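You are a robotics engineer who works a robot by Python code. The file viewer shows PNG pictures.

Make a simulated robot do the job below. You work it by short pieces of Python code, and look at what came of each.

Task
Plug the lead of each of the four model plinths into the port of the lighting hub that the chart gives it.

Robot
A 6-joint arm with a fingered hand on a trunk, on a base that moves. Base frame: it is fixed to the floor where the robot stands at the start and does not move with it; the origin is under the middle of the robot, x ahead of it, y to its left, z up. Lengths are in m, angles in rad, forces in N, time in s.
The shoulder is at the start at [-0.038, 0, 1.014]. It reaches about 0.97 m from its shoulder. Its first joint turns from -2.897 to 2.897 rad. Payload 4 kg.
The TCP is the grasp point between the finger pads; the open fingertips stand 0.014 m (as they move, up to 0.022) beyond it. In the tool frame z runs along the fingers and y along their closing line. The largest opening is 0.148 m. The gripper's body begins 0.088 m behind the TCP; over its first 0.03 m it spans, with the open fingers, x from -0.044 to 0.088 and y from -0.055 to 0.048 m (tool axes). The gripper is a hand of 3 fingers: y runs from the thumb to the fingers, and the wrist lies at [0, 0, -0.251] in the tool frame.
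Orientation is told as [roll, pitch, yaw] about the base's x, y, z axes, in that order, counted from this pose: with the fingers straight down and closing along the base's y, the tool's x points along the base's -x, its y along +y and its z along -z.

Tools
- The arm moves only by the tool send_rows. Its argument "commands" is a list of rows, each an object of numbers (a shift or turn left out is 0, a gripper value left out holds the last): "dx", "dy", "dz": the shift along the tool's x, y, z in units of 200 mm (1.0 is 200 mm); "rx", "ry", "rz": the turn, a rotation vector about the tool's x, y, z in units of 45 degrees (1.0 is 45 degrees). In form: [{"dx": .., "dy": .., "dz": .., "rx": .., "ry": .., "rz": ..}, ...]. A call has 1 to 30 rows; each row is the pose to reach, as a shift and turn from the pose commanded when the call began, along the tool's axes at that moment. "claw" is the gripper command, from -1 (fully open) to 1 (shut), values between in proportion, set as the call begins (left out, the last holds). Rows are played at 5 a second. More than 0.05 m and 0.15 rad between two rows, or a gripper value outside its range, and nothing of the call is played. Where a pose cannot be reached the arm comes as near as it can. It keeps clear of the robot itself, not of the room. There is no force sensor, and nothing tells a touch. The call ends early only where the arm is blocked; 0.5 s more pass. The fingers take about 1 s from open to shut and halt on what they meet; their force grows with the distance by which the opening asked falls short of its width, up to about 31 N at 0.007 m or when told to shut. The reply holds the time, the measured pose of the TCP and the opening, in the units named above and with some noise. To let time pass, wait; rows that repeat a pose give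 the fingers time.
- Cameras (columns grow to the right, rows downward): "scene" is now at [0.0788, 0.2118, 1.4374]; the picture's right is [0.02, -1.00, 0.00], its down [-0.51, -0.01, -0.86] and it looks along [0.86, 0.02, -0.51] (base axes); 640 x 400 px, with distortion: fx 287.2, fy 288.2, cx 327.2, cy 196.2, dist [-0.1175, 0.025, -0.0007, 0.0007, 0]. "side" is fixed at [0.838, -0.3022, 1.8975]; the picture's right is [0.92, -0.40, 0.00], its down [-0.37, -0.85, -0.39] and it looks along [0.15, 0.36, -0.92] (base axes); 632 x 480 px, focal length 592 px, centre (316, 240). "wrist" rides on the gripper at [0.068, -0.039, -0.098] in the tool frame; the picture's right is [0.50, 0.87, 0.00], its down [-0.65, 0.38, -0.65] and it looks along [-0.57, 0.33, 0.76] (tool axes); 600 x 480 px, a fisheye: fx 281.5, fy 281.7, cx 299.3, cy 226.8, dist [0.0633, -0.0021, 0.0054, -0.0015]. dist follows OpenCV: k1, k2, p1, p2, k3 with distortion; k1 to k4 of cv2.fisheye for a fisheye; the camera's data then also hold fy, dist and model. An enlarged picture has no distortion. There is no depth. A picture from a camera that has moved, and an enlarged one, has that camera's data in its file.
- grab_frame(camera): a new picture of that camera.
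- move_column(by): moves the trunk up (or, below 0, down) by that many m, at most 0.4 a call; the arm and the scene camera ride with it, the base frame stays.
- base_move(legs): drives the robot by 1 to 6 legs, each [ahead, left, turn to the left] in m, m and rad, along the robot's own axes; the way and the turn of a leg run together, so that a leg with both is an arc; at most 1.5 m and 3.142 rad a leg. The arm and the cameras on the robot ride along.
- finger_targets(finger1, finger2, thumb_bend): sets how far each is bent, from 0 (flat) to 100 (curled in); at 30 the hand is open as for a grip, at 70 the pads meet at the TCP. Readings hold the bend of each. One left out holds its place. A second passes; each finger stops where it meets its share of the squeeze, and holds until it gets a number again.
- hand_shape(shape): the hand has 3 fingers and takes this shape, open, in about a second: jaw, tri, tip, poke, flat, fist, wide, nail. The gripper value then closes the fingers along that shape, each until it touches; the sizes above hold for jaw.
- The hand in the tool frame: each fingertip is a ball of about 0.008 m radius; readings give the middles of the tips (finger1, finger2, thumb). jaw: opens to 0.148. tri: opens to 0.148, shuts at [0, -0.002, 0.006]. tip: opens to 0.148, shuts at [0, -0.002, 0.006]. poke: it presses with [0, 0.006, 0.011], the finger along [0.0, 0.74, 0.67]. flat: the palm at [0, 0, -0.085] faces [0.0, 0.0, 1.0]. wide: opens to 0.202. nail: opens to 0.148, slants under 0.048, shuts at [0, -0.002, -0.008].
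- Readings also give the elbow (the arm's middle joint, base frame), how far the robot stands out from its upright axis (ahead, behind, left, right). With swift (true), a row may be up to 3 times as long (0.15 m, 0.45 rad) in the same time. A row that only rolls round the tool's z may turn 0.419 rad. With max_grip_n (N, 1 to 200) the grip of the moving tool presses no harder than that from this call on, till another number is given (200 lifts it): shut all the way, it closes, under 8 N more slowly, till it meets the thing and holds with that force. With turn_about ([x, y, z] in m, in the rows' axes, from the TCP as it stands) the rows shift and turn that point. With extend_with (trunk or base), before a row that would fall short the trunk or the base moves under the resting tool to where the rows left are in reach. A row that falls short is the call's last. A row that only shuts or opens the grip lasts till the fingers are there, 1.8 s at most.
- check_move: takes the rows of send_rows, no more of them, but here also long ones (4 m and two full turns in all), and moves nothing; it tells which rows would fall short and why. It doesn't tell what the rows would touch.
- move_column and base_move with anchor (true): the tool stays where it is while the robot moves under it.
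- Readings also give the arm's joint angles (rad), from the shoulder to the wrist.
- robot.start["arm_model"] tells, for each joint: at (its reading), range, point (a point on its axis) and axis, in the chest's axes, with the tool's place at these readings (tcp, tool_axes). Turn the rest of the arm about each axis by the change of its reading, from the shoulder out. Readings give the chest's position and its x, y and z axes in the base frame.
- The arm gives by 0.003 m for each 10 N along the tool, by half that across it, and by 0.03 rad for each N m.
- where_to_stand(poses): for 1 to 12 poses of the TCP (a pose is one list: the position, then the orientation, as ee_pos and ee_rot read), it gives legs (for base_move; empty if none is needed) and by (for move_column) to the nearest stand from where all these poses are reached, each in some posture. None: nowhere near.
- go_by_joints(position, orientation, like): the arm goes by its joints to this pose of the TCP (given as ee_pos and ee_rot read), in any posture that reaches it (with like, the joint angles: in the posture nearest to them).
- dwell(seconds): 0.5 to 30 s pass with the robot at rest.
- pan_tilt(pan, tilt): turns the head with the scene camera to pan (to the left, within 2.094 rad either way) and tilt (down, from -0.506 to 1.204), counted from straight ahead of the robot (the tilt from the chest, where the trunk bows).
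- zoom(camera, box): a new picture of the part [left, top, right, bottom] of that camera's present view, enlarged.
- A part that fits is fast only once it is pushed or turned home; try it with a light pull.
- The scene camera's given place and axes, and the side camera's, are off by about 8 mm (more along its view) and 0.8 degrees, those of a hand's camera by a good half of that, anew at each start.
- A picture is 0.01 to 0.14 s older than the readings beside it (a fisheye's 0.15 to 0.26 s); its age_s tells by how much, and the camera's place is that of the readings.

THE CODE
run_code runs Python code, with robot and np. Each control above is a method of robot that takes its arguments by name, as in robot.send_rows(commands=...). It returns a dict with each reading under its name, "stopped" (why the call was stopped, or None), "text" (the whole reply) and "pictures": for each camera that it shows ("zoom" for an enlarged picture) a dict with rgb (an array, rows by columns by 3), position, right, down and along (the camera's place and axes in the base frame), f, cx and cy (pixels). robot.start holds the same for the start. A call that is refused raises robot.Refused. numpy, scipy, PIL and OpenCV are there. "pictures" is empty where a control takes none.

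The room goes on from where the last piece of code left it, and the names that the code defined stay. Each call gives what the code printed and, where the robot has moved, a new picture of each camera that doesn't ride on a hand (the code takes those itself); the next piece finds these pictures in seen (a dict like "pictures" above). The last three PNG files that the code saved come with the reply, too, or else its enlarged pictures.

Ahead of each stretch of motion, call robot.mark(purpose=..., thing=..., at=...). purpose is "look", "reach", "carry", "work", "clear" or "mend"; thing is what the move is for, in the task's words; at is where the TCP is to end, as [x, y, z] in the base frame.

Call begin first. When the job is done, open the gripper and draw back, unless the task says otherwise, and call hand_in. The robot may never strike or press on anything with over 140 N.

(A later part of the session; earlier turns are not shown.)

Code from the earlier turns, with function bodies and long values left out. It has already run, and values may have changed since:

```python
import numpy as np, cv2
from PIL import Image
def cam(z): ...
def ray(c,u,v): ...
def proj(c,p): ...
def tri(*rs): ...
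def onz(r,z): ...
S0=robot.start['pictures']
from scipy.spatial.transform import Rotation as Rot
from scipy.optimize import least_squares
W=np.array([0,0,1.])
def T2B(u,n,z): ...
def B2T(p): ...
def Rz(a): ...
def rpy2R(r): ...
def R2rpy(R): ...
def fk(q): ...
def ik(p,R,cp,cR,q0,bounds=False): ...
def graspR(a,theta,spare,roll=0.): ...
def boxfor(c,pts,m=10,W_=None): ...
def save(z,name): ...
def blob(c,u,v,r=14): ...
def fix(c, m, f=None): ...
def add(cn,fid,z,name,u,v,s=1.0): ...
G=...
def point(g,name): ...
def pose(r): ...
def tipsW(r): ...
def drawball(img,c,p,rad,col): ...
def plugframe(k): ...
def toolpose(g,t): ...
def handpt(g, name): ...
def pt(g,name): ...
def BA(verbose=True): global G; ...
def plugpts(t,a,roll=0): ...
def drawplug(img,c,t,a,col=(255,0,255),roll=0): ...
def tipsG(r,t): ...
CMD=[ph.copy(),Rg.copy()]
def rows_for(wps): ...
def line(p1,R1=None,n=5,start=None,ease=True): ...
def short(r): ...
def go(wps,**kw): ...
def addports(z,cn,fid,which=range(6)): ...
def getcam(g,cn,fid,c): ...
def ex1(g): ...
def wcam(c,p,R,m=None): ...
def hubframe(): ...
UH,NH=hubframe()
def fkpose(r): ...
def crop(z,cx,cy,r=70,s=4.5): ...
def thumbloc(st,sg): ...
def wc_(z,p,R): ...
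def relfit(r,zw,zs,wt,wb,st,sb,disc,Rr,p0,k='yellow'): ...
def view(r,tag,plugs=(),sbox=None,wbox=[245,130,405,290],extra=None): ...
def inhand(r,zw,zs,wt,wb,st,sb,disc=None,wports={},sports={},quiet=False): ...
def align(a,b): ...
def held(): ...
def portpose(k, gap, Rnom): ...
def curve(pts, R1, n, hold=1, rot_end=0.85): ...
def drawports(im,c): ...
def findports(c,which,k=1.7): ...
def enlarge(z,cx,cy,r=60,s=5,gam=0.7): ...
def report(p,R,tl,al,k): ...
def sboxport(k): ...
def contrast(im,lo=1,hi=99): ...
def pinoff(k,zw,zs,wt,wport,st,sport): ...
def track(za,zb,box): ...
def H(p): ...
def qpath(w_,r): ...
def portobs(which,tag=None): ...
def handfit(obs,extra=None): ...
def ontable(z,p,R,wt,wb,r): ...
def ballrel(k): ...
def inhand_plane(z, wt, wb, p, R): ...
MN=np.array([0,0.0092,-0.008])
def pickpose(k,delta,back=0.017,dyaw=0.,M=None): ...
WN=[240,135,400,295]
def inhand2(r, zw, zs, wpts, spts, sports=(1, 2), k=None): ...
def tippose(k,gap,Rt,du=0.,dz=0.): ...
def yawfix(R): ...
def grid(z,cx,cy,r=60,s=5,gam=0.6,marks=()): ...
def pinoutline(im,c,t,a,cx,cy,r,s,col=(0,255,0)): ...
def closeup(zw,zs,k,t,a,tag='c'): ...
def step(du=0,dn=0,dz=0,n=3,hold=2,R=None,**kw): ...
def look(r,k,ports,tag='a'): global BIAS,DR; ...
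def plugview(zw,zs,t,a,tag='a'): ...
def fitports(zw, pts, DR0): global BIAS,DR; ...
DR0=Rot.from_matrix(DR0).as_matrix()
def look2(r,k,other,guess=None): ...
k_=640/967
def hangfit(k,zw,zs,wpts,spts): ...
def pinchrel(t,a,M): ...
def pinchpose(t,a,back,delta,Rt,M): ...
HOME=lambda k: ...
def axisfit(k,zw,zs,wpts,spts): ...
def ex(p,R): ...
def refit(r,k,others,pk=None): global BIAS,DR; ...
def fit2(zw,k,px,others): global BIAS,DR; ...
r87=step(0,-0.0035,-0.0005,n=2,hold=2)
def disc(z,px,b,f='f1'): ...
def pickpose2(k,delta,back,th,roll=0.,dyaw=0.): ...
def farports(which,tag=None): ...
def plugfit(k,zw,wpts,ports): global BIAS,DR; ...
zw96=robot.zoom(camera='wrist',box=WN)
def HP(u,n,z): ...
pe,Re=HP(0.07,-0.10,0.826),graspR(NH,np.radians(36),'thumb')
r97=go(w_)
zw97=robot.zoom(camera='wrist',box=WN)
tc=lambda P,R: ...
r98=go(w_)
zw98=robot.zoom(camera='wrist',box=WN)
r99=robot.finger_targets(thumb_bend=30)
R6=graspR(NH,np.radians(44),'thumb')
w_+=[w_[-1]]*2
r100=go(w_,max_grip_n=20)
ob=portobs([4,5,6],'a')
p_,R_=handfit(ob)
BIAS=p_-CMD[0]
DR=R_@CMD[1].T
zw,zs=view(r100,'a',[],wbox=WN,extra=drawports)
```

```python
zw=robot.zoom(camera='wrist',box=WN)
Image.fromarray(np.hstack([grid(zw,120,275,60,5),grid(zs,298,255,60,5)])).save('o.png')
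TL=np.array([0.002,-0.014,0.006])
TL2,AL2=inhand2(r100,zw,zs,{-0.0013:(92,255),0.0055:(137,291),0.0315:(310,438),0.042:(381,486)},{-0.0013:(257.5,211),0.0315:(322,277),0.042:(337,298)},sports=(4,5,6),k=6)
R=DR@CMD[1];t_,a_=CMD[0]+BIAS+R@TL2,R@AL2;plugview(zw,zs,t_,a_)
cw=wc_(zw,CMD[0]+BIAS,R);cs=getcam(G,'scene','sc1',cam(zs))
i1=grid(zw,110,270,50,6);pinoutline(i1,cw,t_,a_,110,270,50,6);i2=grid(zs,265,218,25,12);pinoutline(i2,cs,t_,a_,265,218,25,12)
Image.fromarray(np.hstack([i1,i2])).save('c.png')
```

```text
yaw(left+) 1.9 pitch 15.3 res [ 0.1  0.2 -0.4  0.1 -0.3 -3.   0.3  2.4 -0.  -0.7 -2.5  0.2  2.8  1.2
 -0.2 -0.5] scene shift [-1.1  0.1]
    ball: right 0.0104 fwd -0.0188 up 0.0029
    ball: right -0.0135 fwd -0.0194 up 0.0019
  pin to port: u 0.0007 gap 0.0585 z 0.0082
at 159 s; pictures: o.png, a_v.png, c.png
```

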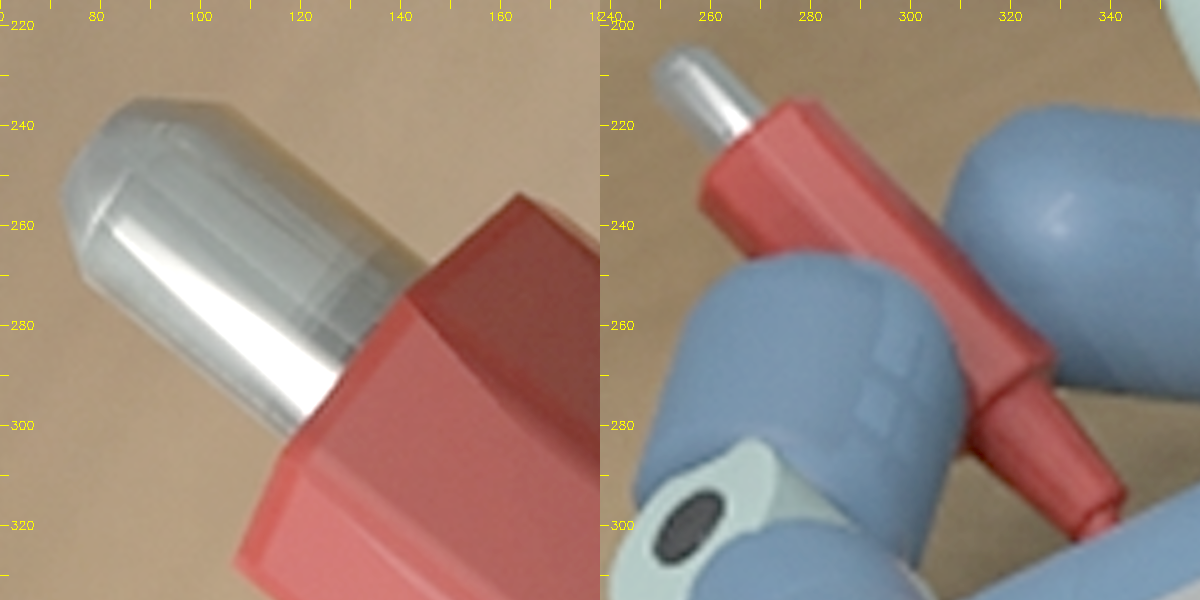

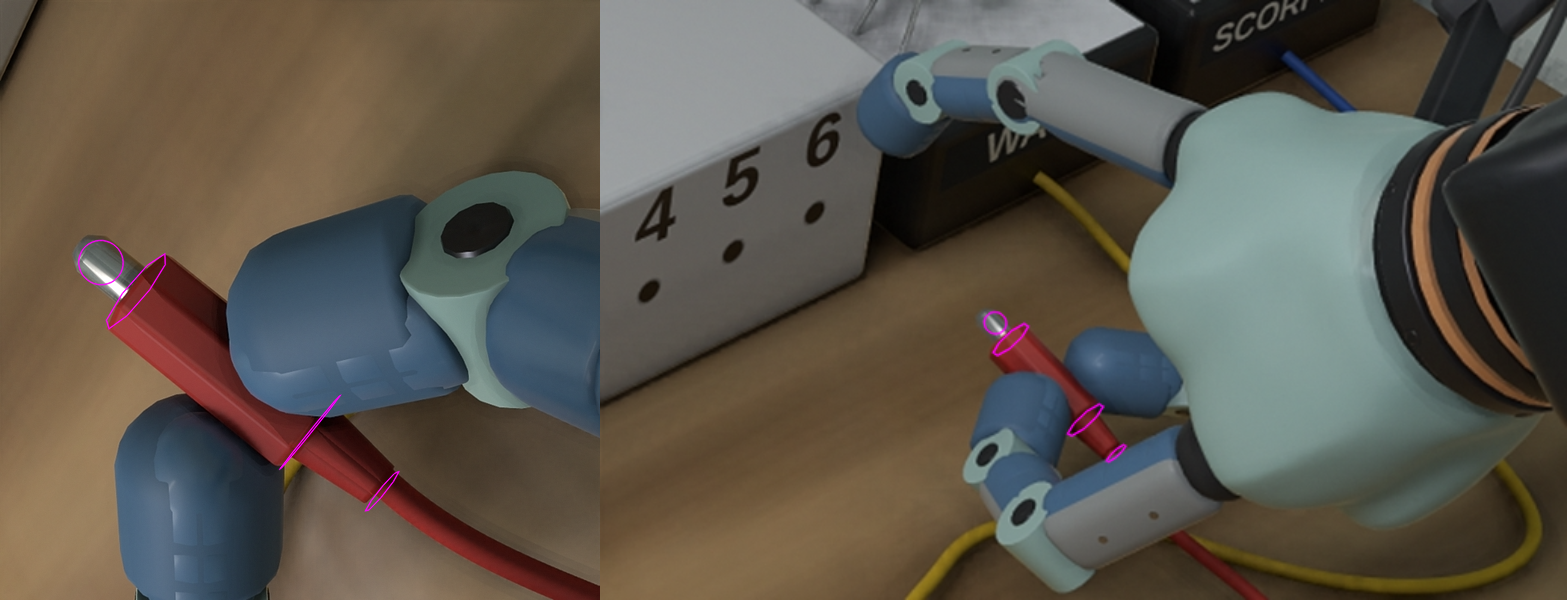

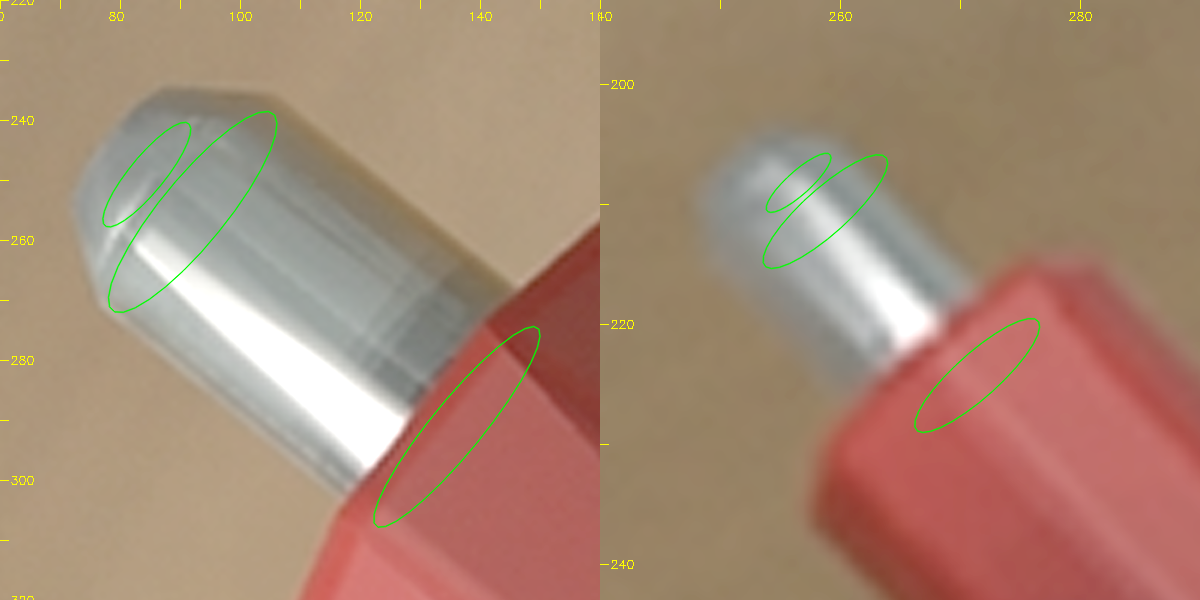

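```python
TL,AL=inhand2(r100,zw,zs,{-0.0013:(91,252.7),0.0055:(136,290.5),0.0315:(311,434),0.042:(381,484)},{-0.0013:(254.8,210),0.0055:(270,225.5),0.0315:(319.5,276),0.042:(338,298.5)},sports=(4,5,6),k=6)
R=DR@CMD[1];t_,a_=held()
i1=grid(zw,110,270,50,6);pinoutline(i1,cw,t_,a_,110,270,50,6);i2=grid(zs,265,218,25,12);pinoutline(i2,cs,t_,a_,265,218,25,12)
Image.fromarray(np.hstack([i1,i2])).save('c.png')
TT=np.array([0,-0.082,0.0055])
for lean in [0,1,2,3,4]:
    Rt=Rot.from_rotvec(UH*np.radians(lean)).as_matrix()@yawfix(R)
    pp,Rp=tippose(6,0.0,Rt,dz=-0.001);print(lean,'thumb',H(pp+BIAS+Rt@TT),'pitch',np.degrees(np.arcsin((Rt@AL)[2])))
```

```text
yaw(left+) 2.5 pitch 15.2 res [ 0.3  0.9 -0.2 -0.4 -1.  -2.5  0.3  1.7  1.3  0.7 -1.1 -1.3 -0.7  1.
  1.3  0.3 -0.5 -0.5] scene shift [-1.1  0.1]
    ball: right 0.0103 fwd -0.0192 up 0.0032
    ball: right -0.0136 fwd -0.0195 up 0.0022
  pin to port: u 0.0005 gap 0.0582 z 0.0079
0 thumb [0.0721 0.0448 0.8785] pitch 15.154709807667304
1 thumb [0.0721 0.044  0.8793] pitch 16.15470980766731
2 thumb [0.0721 0.0432 0.8801] pitch 17.15470980766732
3 thumb [0.0721 0.0423 0.8809] pitch 18.154709807667313
4 thumb [0.0721 0.0415 0.8817] pitch 19.15470980766732
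at 159 s; pictures: c.png
```

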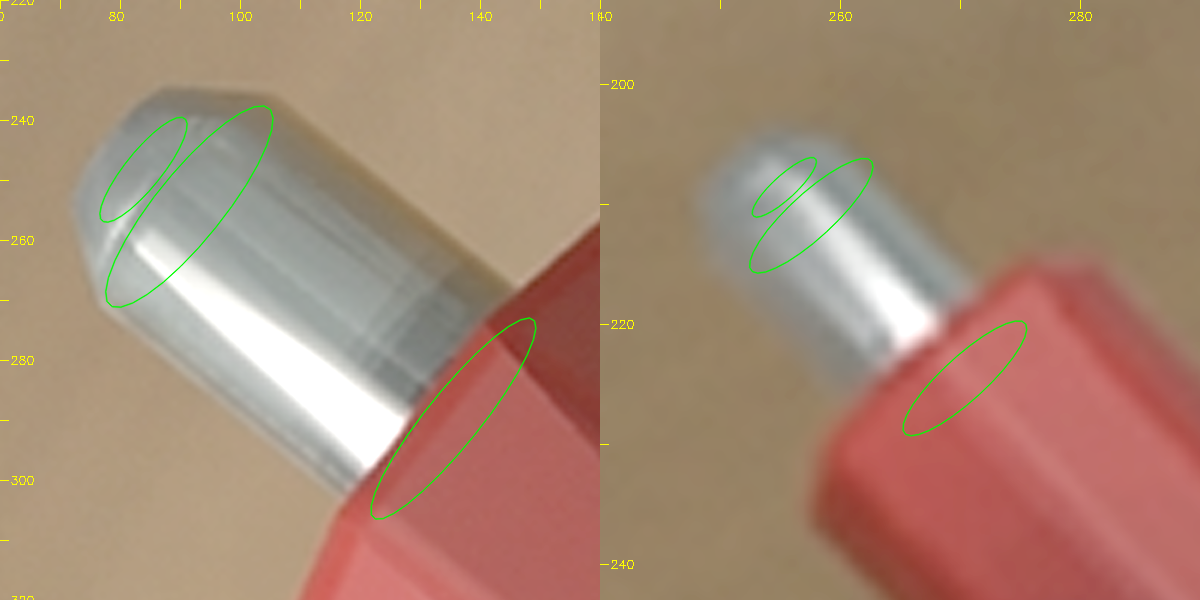

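```python
Rt=Rot.from_rotvec(UH*np.radians(3)).as_matrix()@yawfix(DR@CMD[1])
pp,Rp=tippose(6,0.0045,Rt,du=0.0003,dz=-0.0003)
pm,_=tippose(6,0.028,Rt,dz=0.002)
r101=go(curve([pm,pp],Rp,8,hold=2,rot_end=0.5));print(r101['fingertips'])
DR=DR0.copy();ob=portobs([5,6],'a');p_,R_=handfit(ob);BIAS=p_-CMD[0];DR=R_@CMD[1].T
zw,zs=view(r101,'a',plugs=[held()],wbox=WN,sbox=sboxport(6),extra=drawports)
closeup(zw,zs,6,*held())
t_,a_=held();d=t_-point(G,'p6');print(d@UH,-d@NH-0.0025,d[2])
```

```text
t 161.0 stop None ee-cmd [0.0001 0.0007 0.001 ] rot [-0.0027  0.0002  0.002 ] bend [73.0, 73.0, 32.0] tips [[0.0112, 0.0042, -0.0086], [-0.0127, 0.0057, -0.0085]] q [0.12, 0.941, 0.0, 0.96, 1.004, 0.595, 1.735]
[[0.0112, 0.0042, -0.0086], [-0.0127, 0.0057, -0.0085], [-0.0007, -0.0771, 0.0063]]
hand shift (u,n,z) [-0.0008  0.      0.0013] +- [0.0003 0.0006 0.0006] rot [-0.0003 -0.0008  0.0012] res [ 0.5  0.3 -0.5 -0.3]
pred t [ 99.9315 261.1426] port [ 75.5037 218.2627]
pred t [271.2107 218.9085] port [257.0105 208.9844]
-0.0005049028155781005 0.00447477081852235 0.0010331553775756452
at 161 s; pictures: scene, side, a_s.png, c_w.png, c_s.png
```

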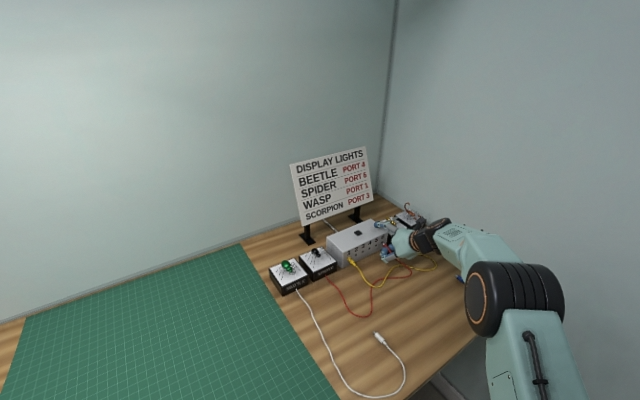

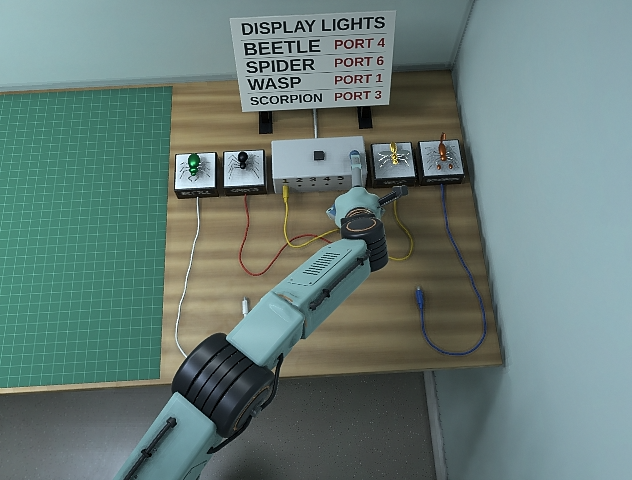

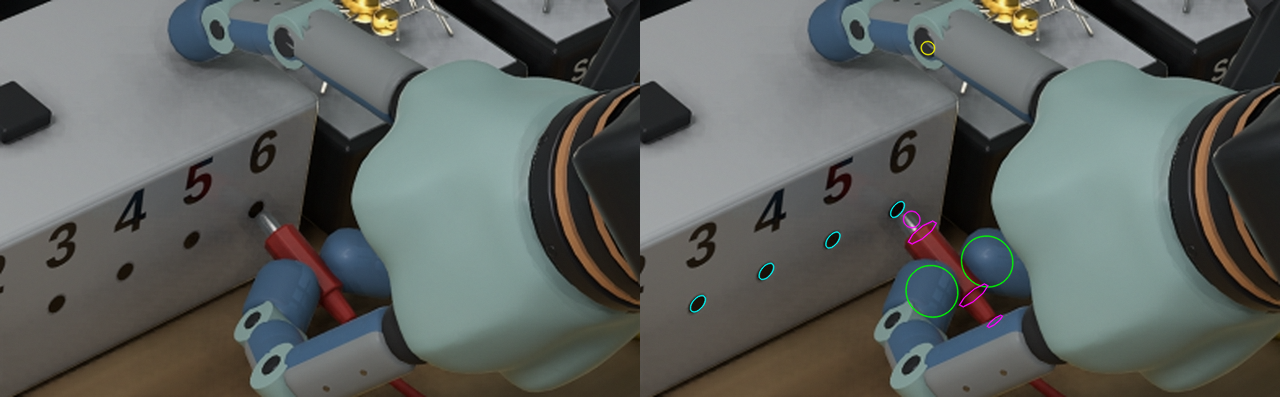

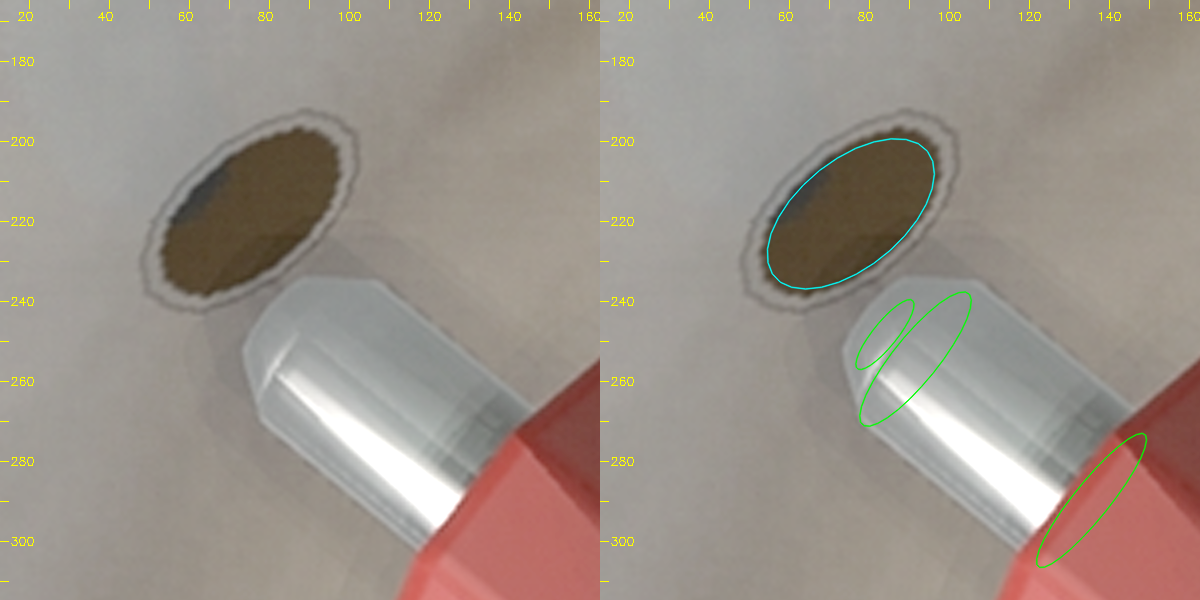

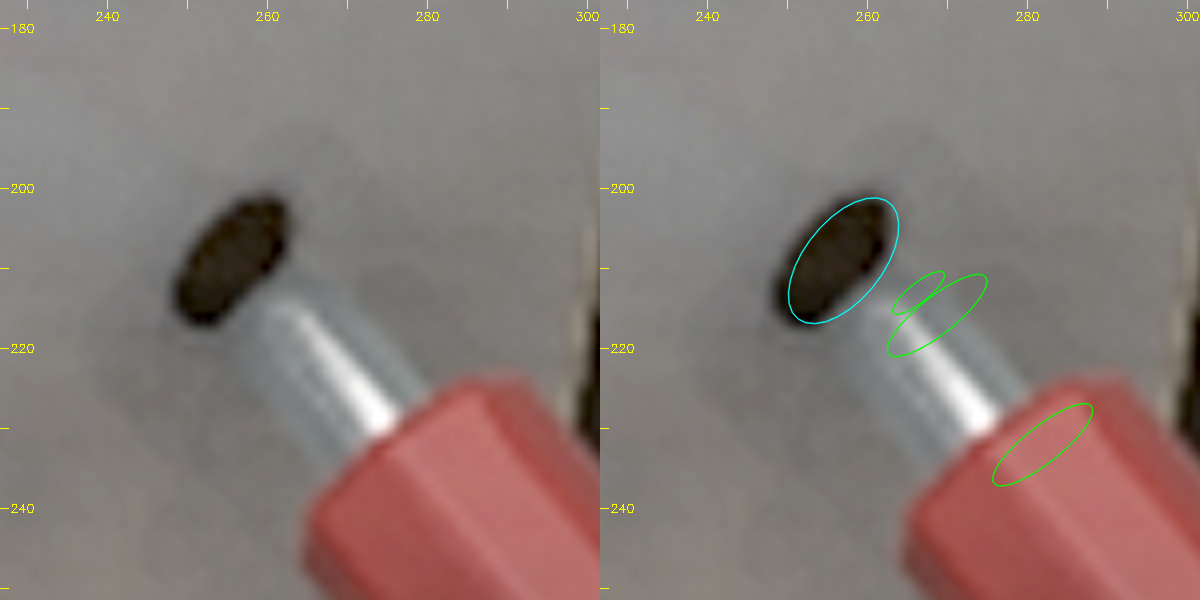

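```python
cs=getcam(G,'scene','sc1',cam(zs));cw=wc_(zw,CMD[0]+BIAS,DR@CMD[1])
pinoff(6,zw,zs,(93,252),np.array([75.5,217.7]),(263.6,216.8),np.array([255.6,209.1]))
P=point(G,'p6')
for c in (cw,cs): print([np.round((proj(c,P+0.001*v)-proj(c,P)),2) for v in (UH,NH,W)])
zs6=zs
```

```text
pin end to port: u -0.0009 z 0.0005 gap scene 0.0021 gap wrist 0.0026 +- [0.0002 0.0003 0.0002 0.0003]
[array([ 3.25, -6.27]), array([-4.55, -5.44]), array([-6.2 ,  0.56])]
[array([ 2.27, -1.07]), array([-2.13, -1.69]), array([ 0.37, -2.4 ])]
at 161 s; pictures: none, as the robot has not moved
```

```python
robot.mark(purpose='work',thing='plug of the Spider lead (red), nose into port 6',at=[float(x) for x in CMD[0]+0.006*NH])
r102=step(0.0009,0.003,-0.0004,n=2)
DR=DR0.copy();ob=portobs([5]);p_,R_=handfit(ob);BIAS=p_-CMD[0];DR=R_@CMD[1].T
zw,zs=view(r102,'a',plugs=[held()],wbox=WN,sbox=sboxport(6),extra=drawports)
closeup(zw,zs,6,*held())
```

```text
t 161.9 stop None ee-cmd [ 0.0006 -0.0012 -0.0001] rot [-0.0046  0.001   0.002 ] bend [73.0, 73.0, 32.0] tips [[0.0112, 0.0042, -0.0086], [-0.0127, 0.0057, -0.0085]] q [0.12, 0.955, 0.0, 0.93, 0.988, 0.604, 1.754]
hand shift (u,n,z) [ 0.0012  0.0005 -0.001 ] +- [0.0015 0.002  0.0017] rot [-0. -0. -0.] res [ 0. -0.]
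pred t [ 99.9315 261.1426] port [ 76.0825 251.3302]
pred t [267.9374 214.0715] port [257.0105 208.9844]
at 162 s; pictures: scene, side, a_s.png, c_w.png, c_s.png
```

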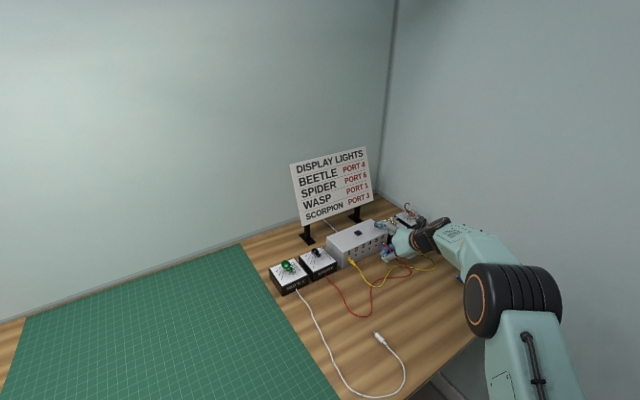

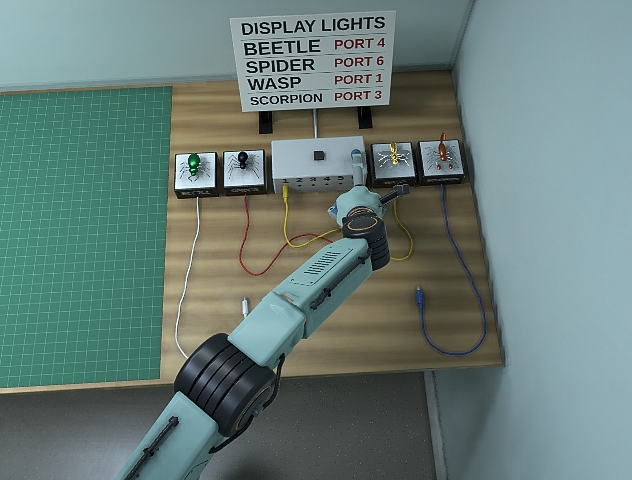

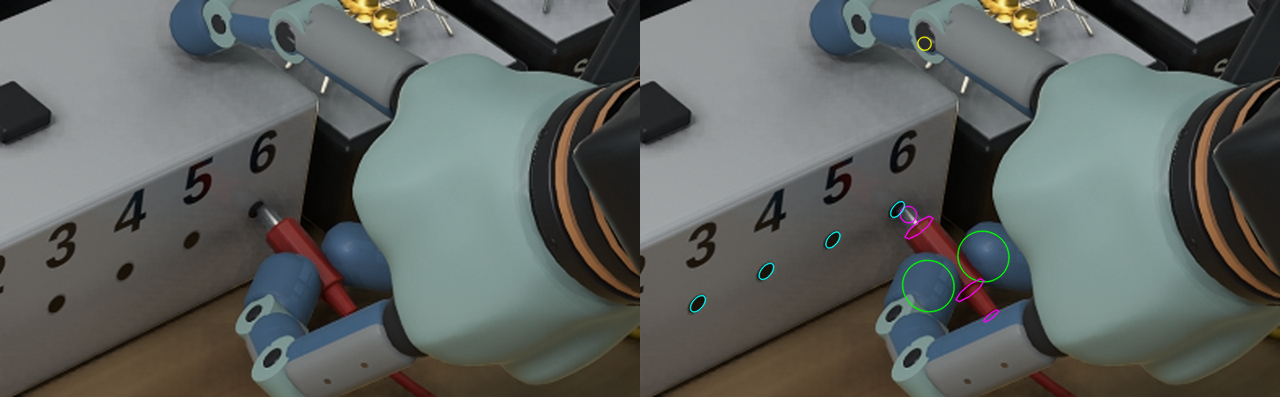

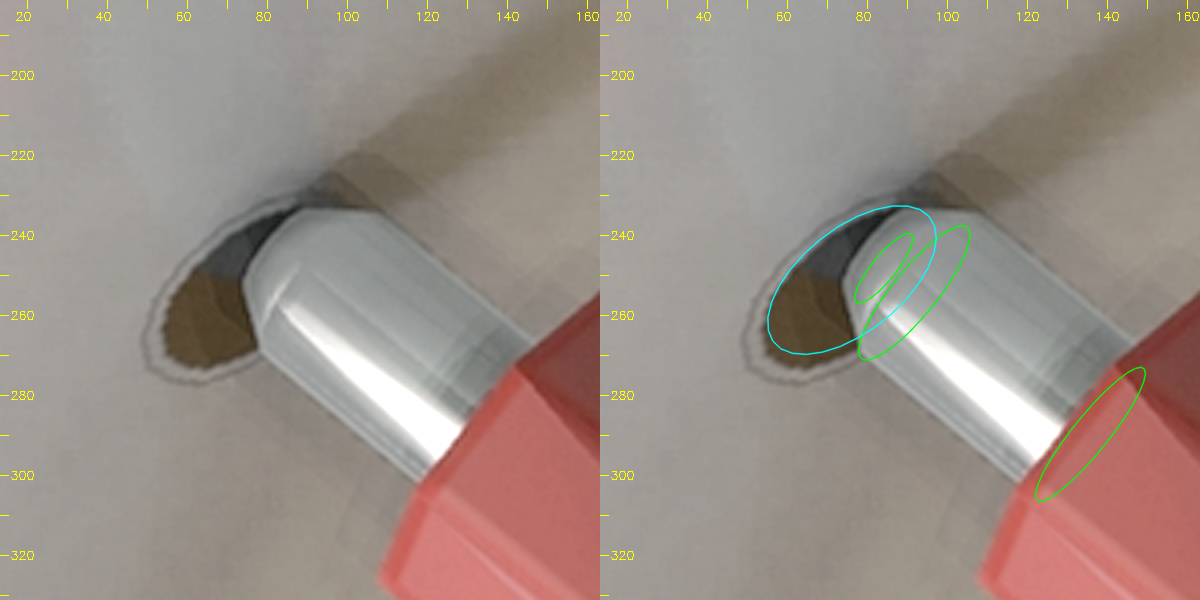

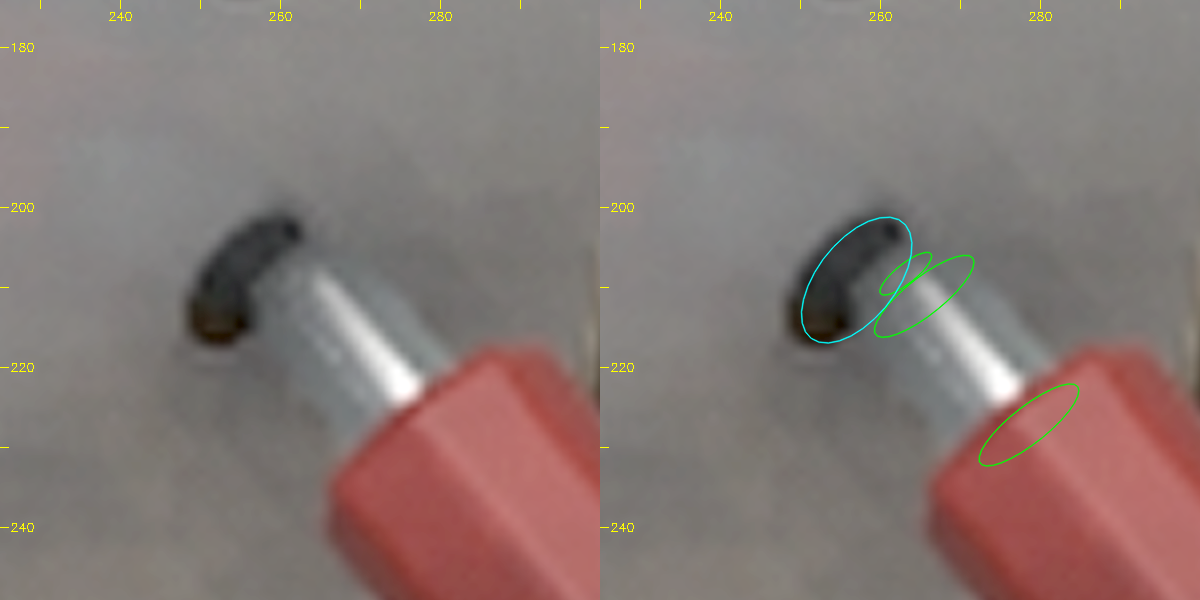

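```python
pinoff(6,zw,zs,(93,251.5),np.array([76,253]),(264.3,211.3),np.array([255.6,209.1]))
```

```text
pin end to port: u 0.0019 z -0.0003 gap scene -0.0004 gap wrist -0.0006 +- [0.0002 0.0003 0.0002 0.0003]
at 162 s; pictures: none, as the robot has not moved
```

```python
r103=step(-0.0017,0.0003,0.0001,n=1)
zw,zs=view(r103,'a',plugs=[held()],wbox=WN,sbox=sboxport(6),extra=drawports)
closeup(zw,zs,6,*held())
```

```text
t 162.7 stop None ee-cmd [ 0.0016  0.0011 -0.0002] rot [-0.0053 -0.0009 -0.    ] bend [73.0, 73.0, 31.0] tips [[0.0112, 0.0042, -0.0086], [-0.0127, 0.0057, -0.0085]] q [0.119, 0.951, 0.0, 0.941, 0.993, 0.599, 1.749]
pred t [ 99.9315 261.1426] port [ 83.6944 242.4056]
pred t [263.4687 215.1559] port [257.0105 208.9844]
at 163 s; pictures: scene, side, a_s.png, c_w.png, c_s.png
```

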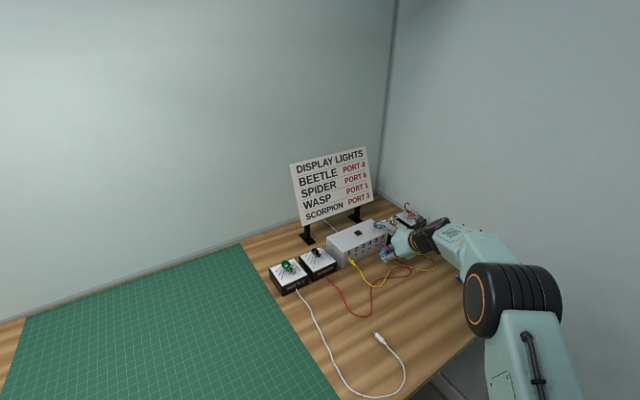

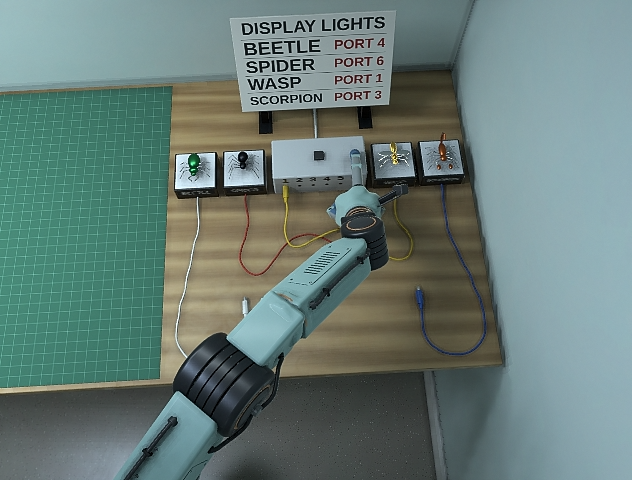

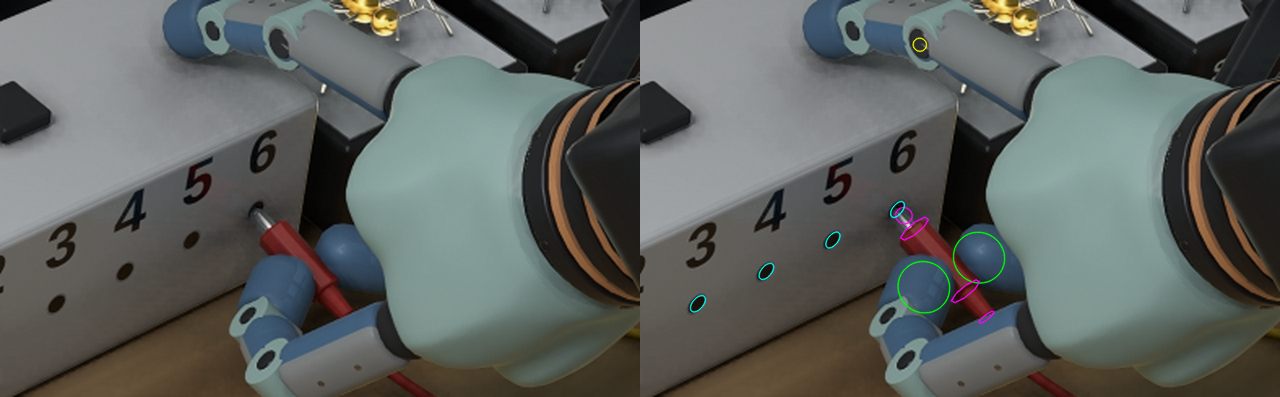

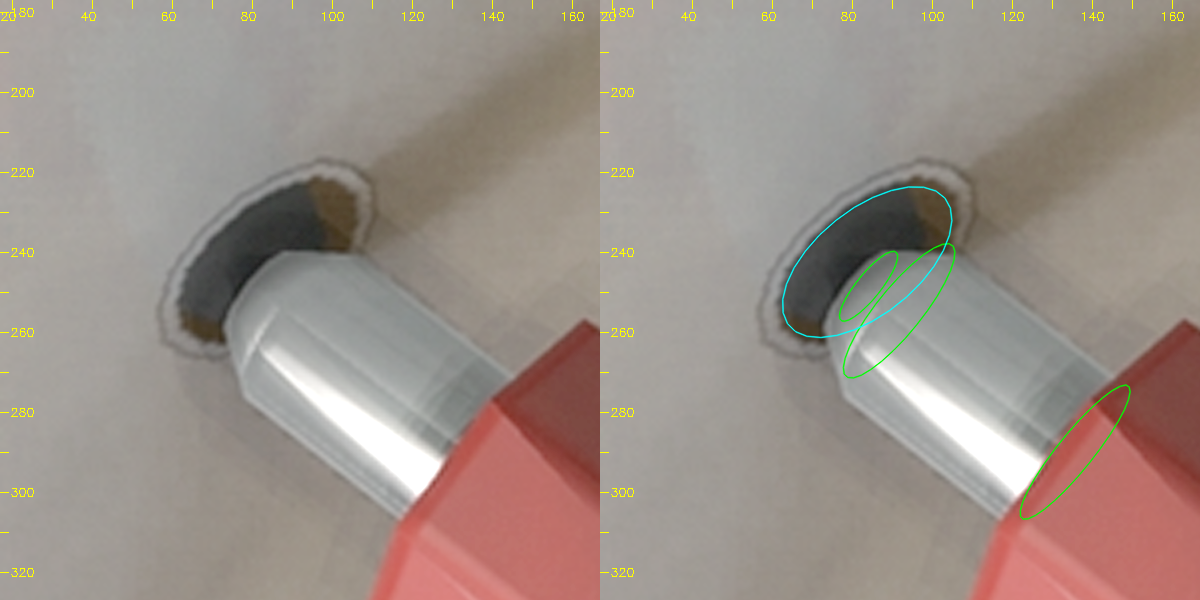

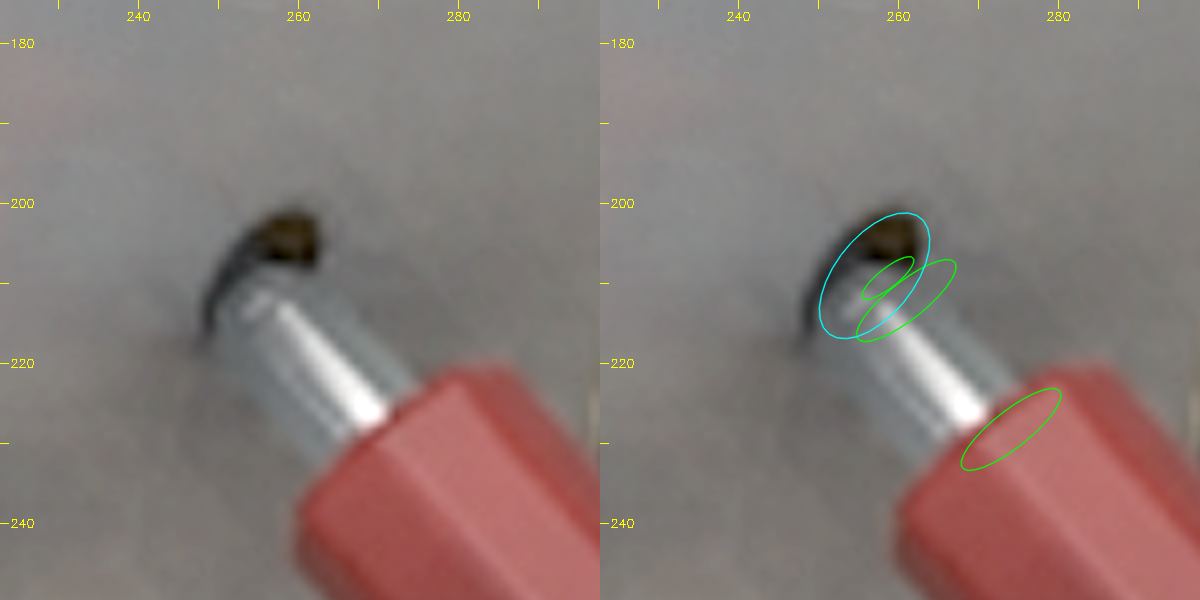

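```python
pinoff(6,zw,zs,(92,258.5),np.array([83.5,241.7]),(257.5,214.5),np.array([255.6,209.1]))
```

```text
pin end to port: u -0.0010 z -0.0004 gap scene -0.0005 gap wrist -0.0005 +- [0.0002 0.0003 0.0002 0.0003]
at 163 s; pictures: none, as the robot has not moved
```

```python
r104=step(0.0005,0.003,0.0010,n=3)
zw,zs=view(r104,'a',plugs=[held()],wbox=WN,sbox=sboxport(6),extra=drawports)
closeup(zw,zs,6,*held())
Image.fromarray(np.hstack([cam(zw)['rgb'],cv2.resize(cam(zs)['rgb'],(967,600))])).save('a_s.png')
```

```text
t 163.7 stop None ee-cmd [ 0.0013  0.0013 -0.0005] rot [-0.0053 -0.0009 -0.    ] bend [73.0, 73.0, 31.0] tips [[0.0114, 0.0054, -0.0097], [-0.0127, 0.0057, -0.0085]] q [0.113, 0.958, 0.0, 0.92, 0.976, 0.602, 1.77]
pred t [ 99.9315 261.1426] port [102.2886 261.677 ]
pred t [258.5543 207.1368] port [257.0105 208.9844]
at 164 s; pictures: scene, side, c_w.png, c_s.png, a_s.png
```

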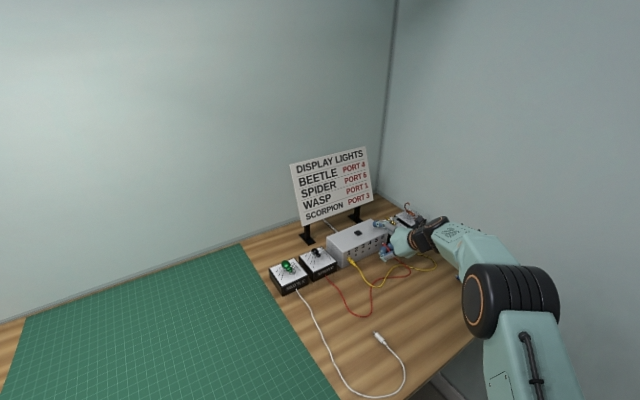

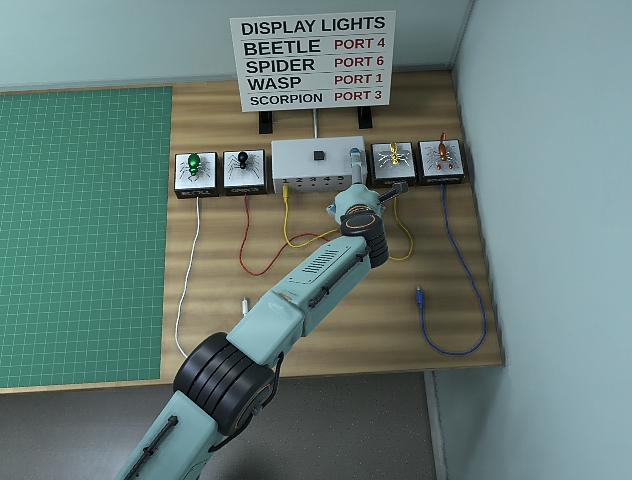

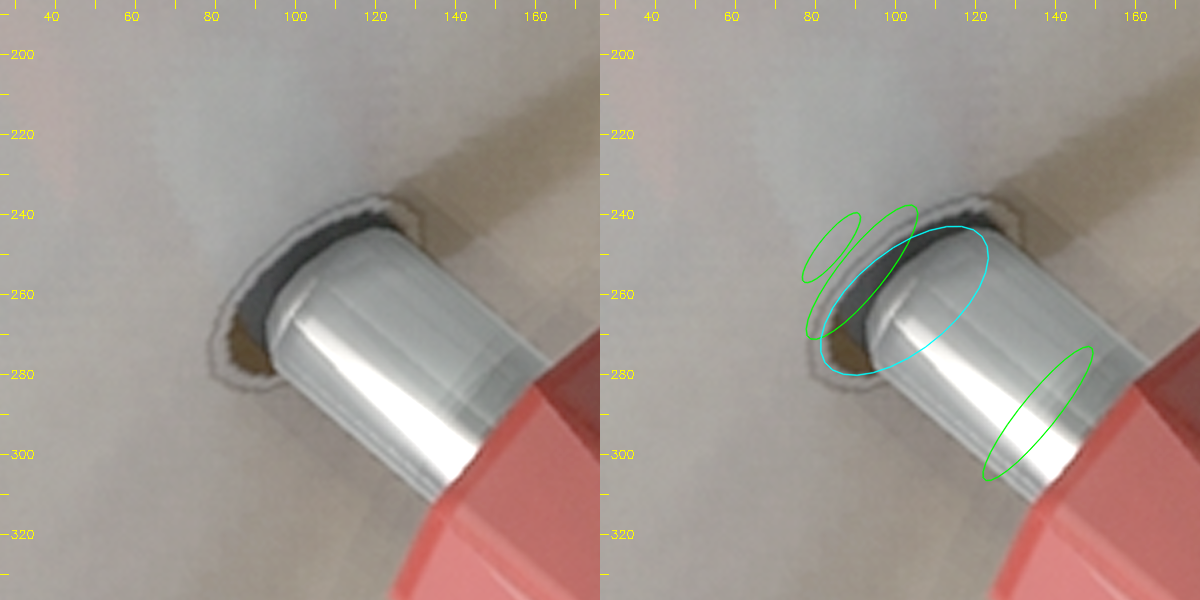

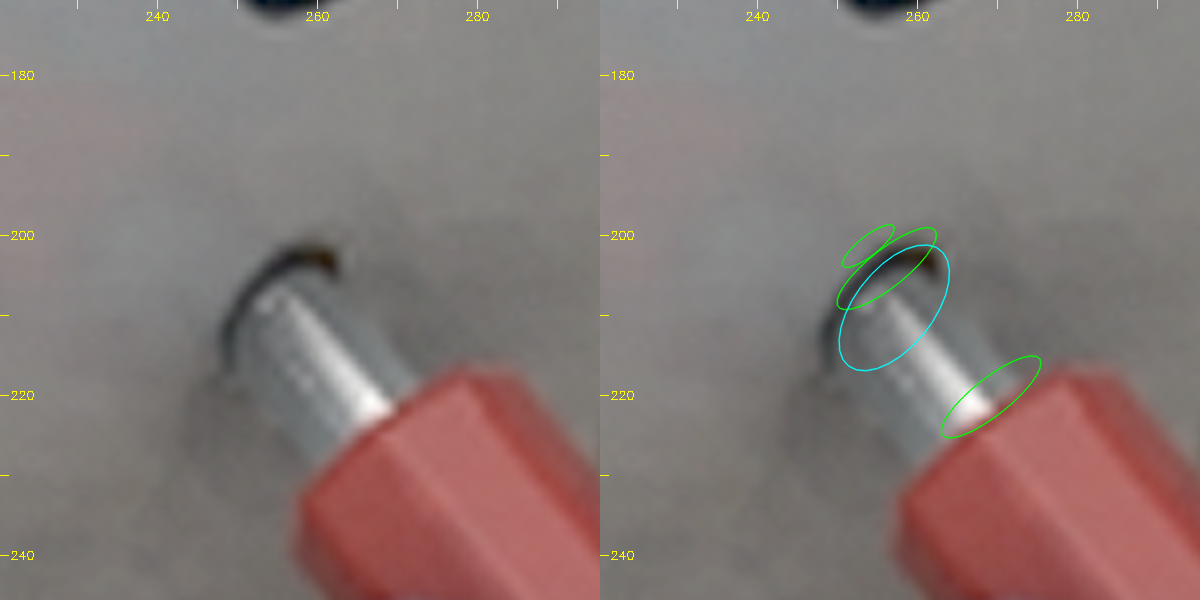

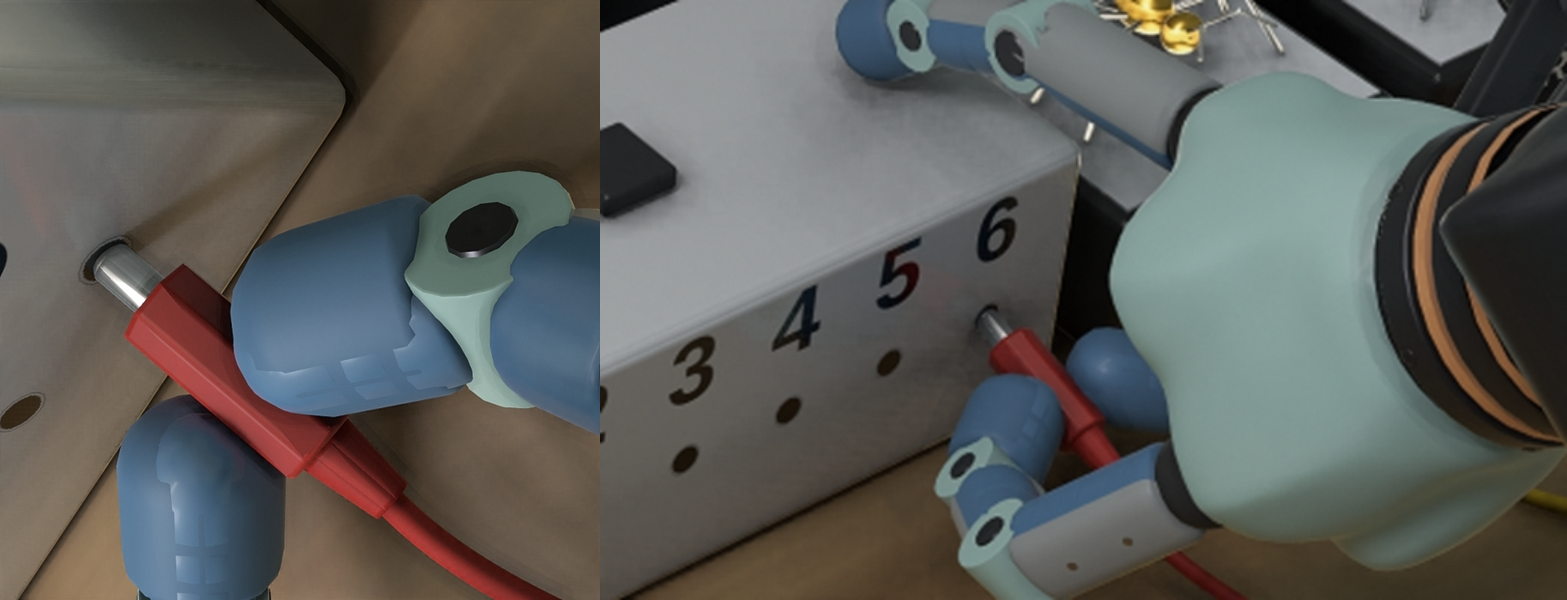

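```python
w=robot.grab_frame(camera='wrist');save(w,'wr.png')
x=proj(getcam(G,'scene','sc1',{**S0['scene']}),point(G,'p6'))
z2=robot.zoom(camera='scene',box=[int(x[0]-40),int(x[1]-12),int(x[0]+60),int(x[1]+55)]);save(z2,'sc.png')
fit2(zw,6,(104.5,259.5),[5])
def hangfit(k,zw,zs,wpts,spts,sh=(-1.4,0.1)):
    cw=wc_(zw,CMD[0]+BIAS,DR@CMD[1]);cs=getcam(G,'scene','sc1',cam(zs));P=point(G,f'p{k}');sh=np.array(sh)
    def un(x):
        a=np.cos(x[2])*(np.cos(x[1])*NH-np.sin(x[1])*UH)+np.sin(x[2])*W
        return P+x[3]*UH+x[4]*W+(x[0]-0.0025)*a,a
    def f(x):
        t,a=un(x);o=[]
        for d,px in wpts.items(): o+=list((proj(cw,t-d*a)-px)/2)
        for d,px in spts.items(): o+=list((proj(cs,t-d*a)+sh-px)/1.5)
        return np.r_[o,x[3:5]/0.0005]
    s=least_squares(f,np.zeros(5),x_scale=0.001)
    print('tip depth %.4f yaw %.1f pitch %.1f'%(s.x[0],*np.degrees(s.x[1:3])),'off',s.x[3:],'res',np.round(s.fun,1))
    return un(s.x)
t_,a_=hangfit(6,zw,zs,{-0.0013:(111,263),0.0055:(154,299),0.0315:(324,447),0.042:(393,501)},{-0.0013:(255.5,210),0.0315:((1083-600)*k_,432*k_)})
plugview(zw,zs,t_,a_)
for t in r104['fingertips'][:2]: pinchrel(t_,a_,np.array(t))
```

```text
hand shift (u,n,z) [-0.0001 -0.0002  0.0005] +- [0.0004 0.0006 0.0006] rot [ 0.0001  0.0001 -0.0001] res [-0.1 -0.   0.1  0. ]
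bias [ 0.0006  0.0011 -0.0023]
tip depth 0.0004 yaw -0.6 pitch 16.2 off [ 0.     -0.0001] res [-0.2  0.2 -0.4  0.3 -1.1 -2.1 -0.   1.1  1.2  0.8  1.3  1.6  0.1 -0.3]
pinch: right 0.0110 fwd -0.0187 up 0.0042
pinch: right -0.0131 fwd -0.0176 up 0.0028
at 164 s; pictures: wr.png, sc.png, a_v.png
```

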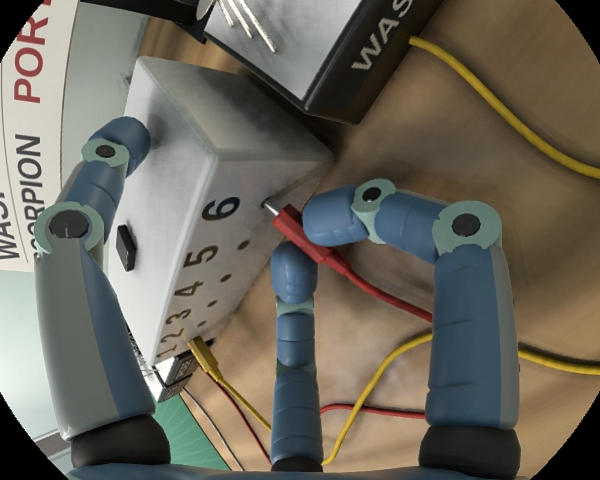

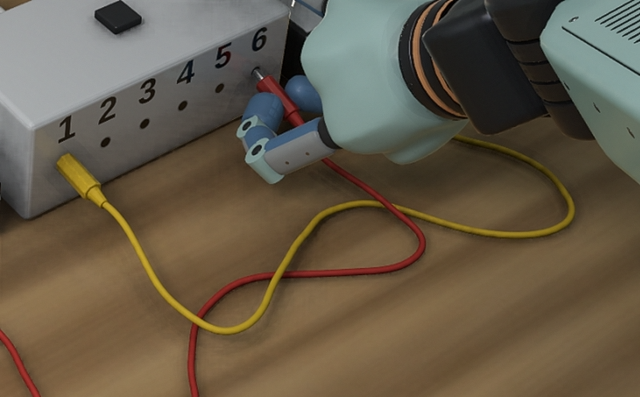

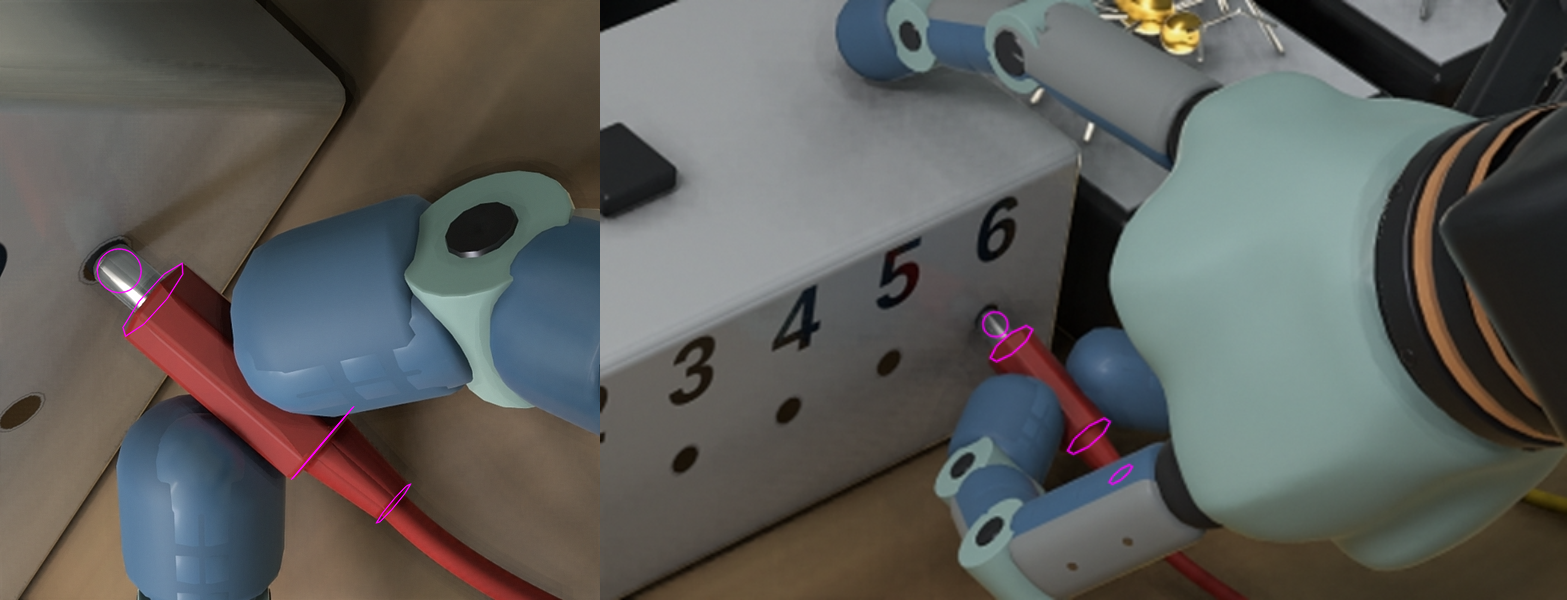

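```python
r105=step(0,0.0006,0.0008,n=1,hold=1)
robot.mark(purpose='reach',thing='shoulder of the Spider plug (red), propped in port 6',at=[float(x) for x in CMD[0]-0.024*NH+0.002*W])
r106=robot.finger_targets(finger1=61,finger2=61);short(r106)
zw,zs=view(r106,'a',plugs=[(t_,a_)],wbox=WN,sbox=sboxport(6),extra=drawports)
```

```text
t 164.2 stop None ee-cmd [-0.      0.001  -0.0007] rot [-0.0046  0.001  -0.    ] bend [73.0, 73.0, 31.0] tips [[0.0114, 0.0054, -0.0097], [-0.0127, 0.0057, -0.0085]] q [0.113, 0.956, 0.0, 0.925, 0.976, 0.6, 1.77]
t 165.5 stop None ee-cmd [ 0.0001  0.0014 -0.0008] rot [-0.0046  0.001  -0.    ] bend [66.0, 66.0, 31.0] tips [[0.0159, 0.0102, 0.001], [-0.0166, 0.0104, 0.0011]] q [0.113, 0.956, 0.0, 0.923, 0.974, 0.602, 1.772]
at 165 s; pictures: scene, side, a_w.png, a_s.png
```

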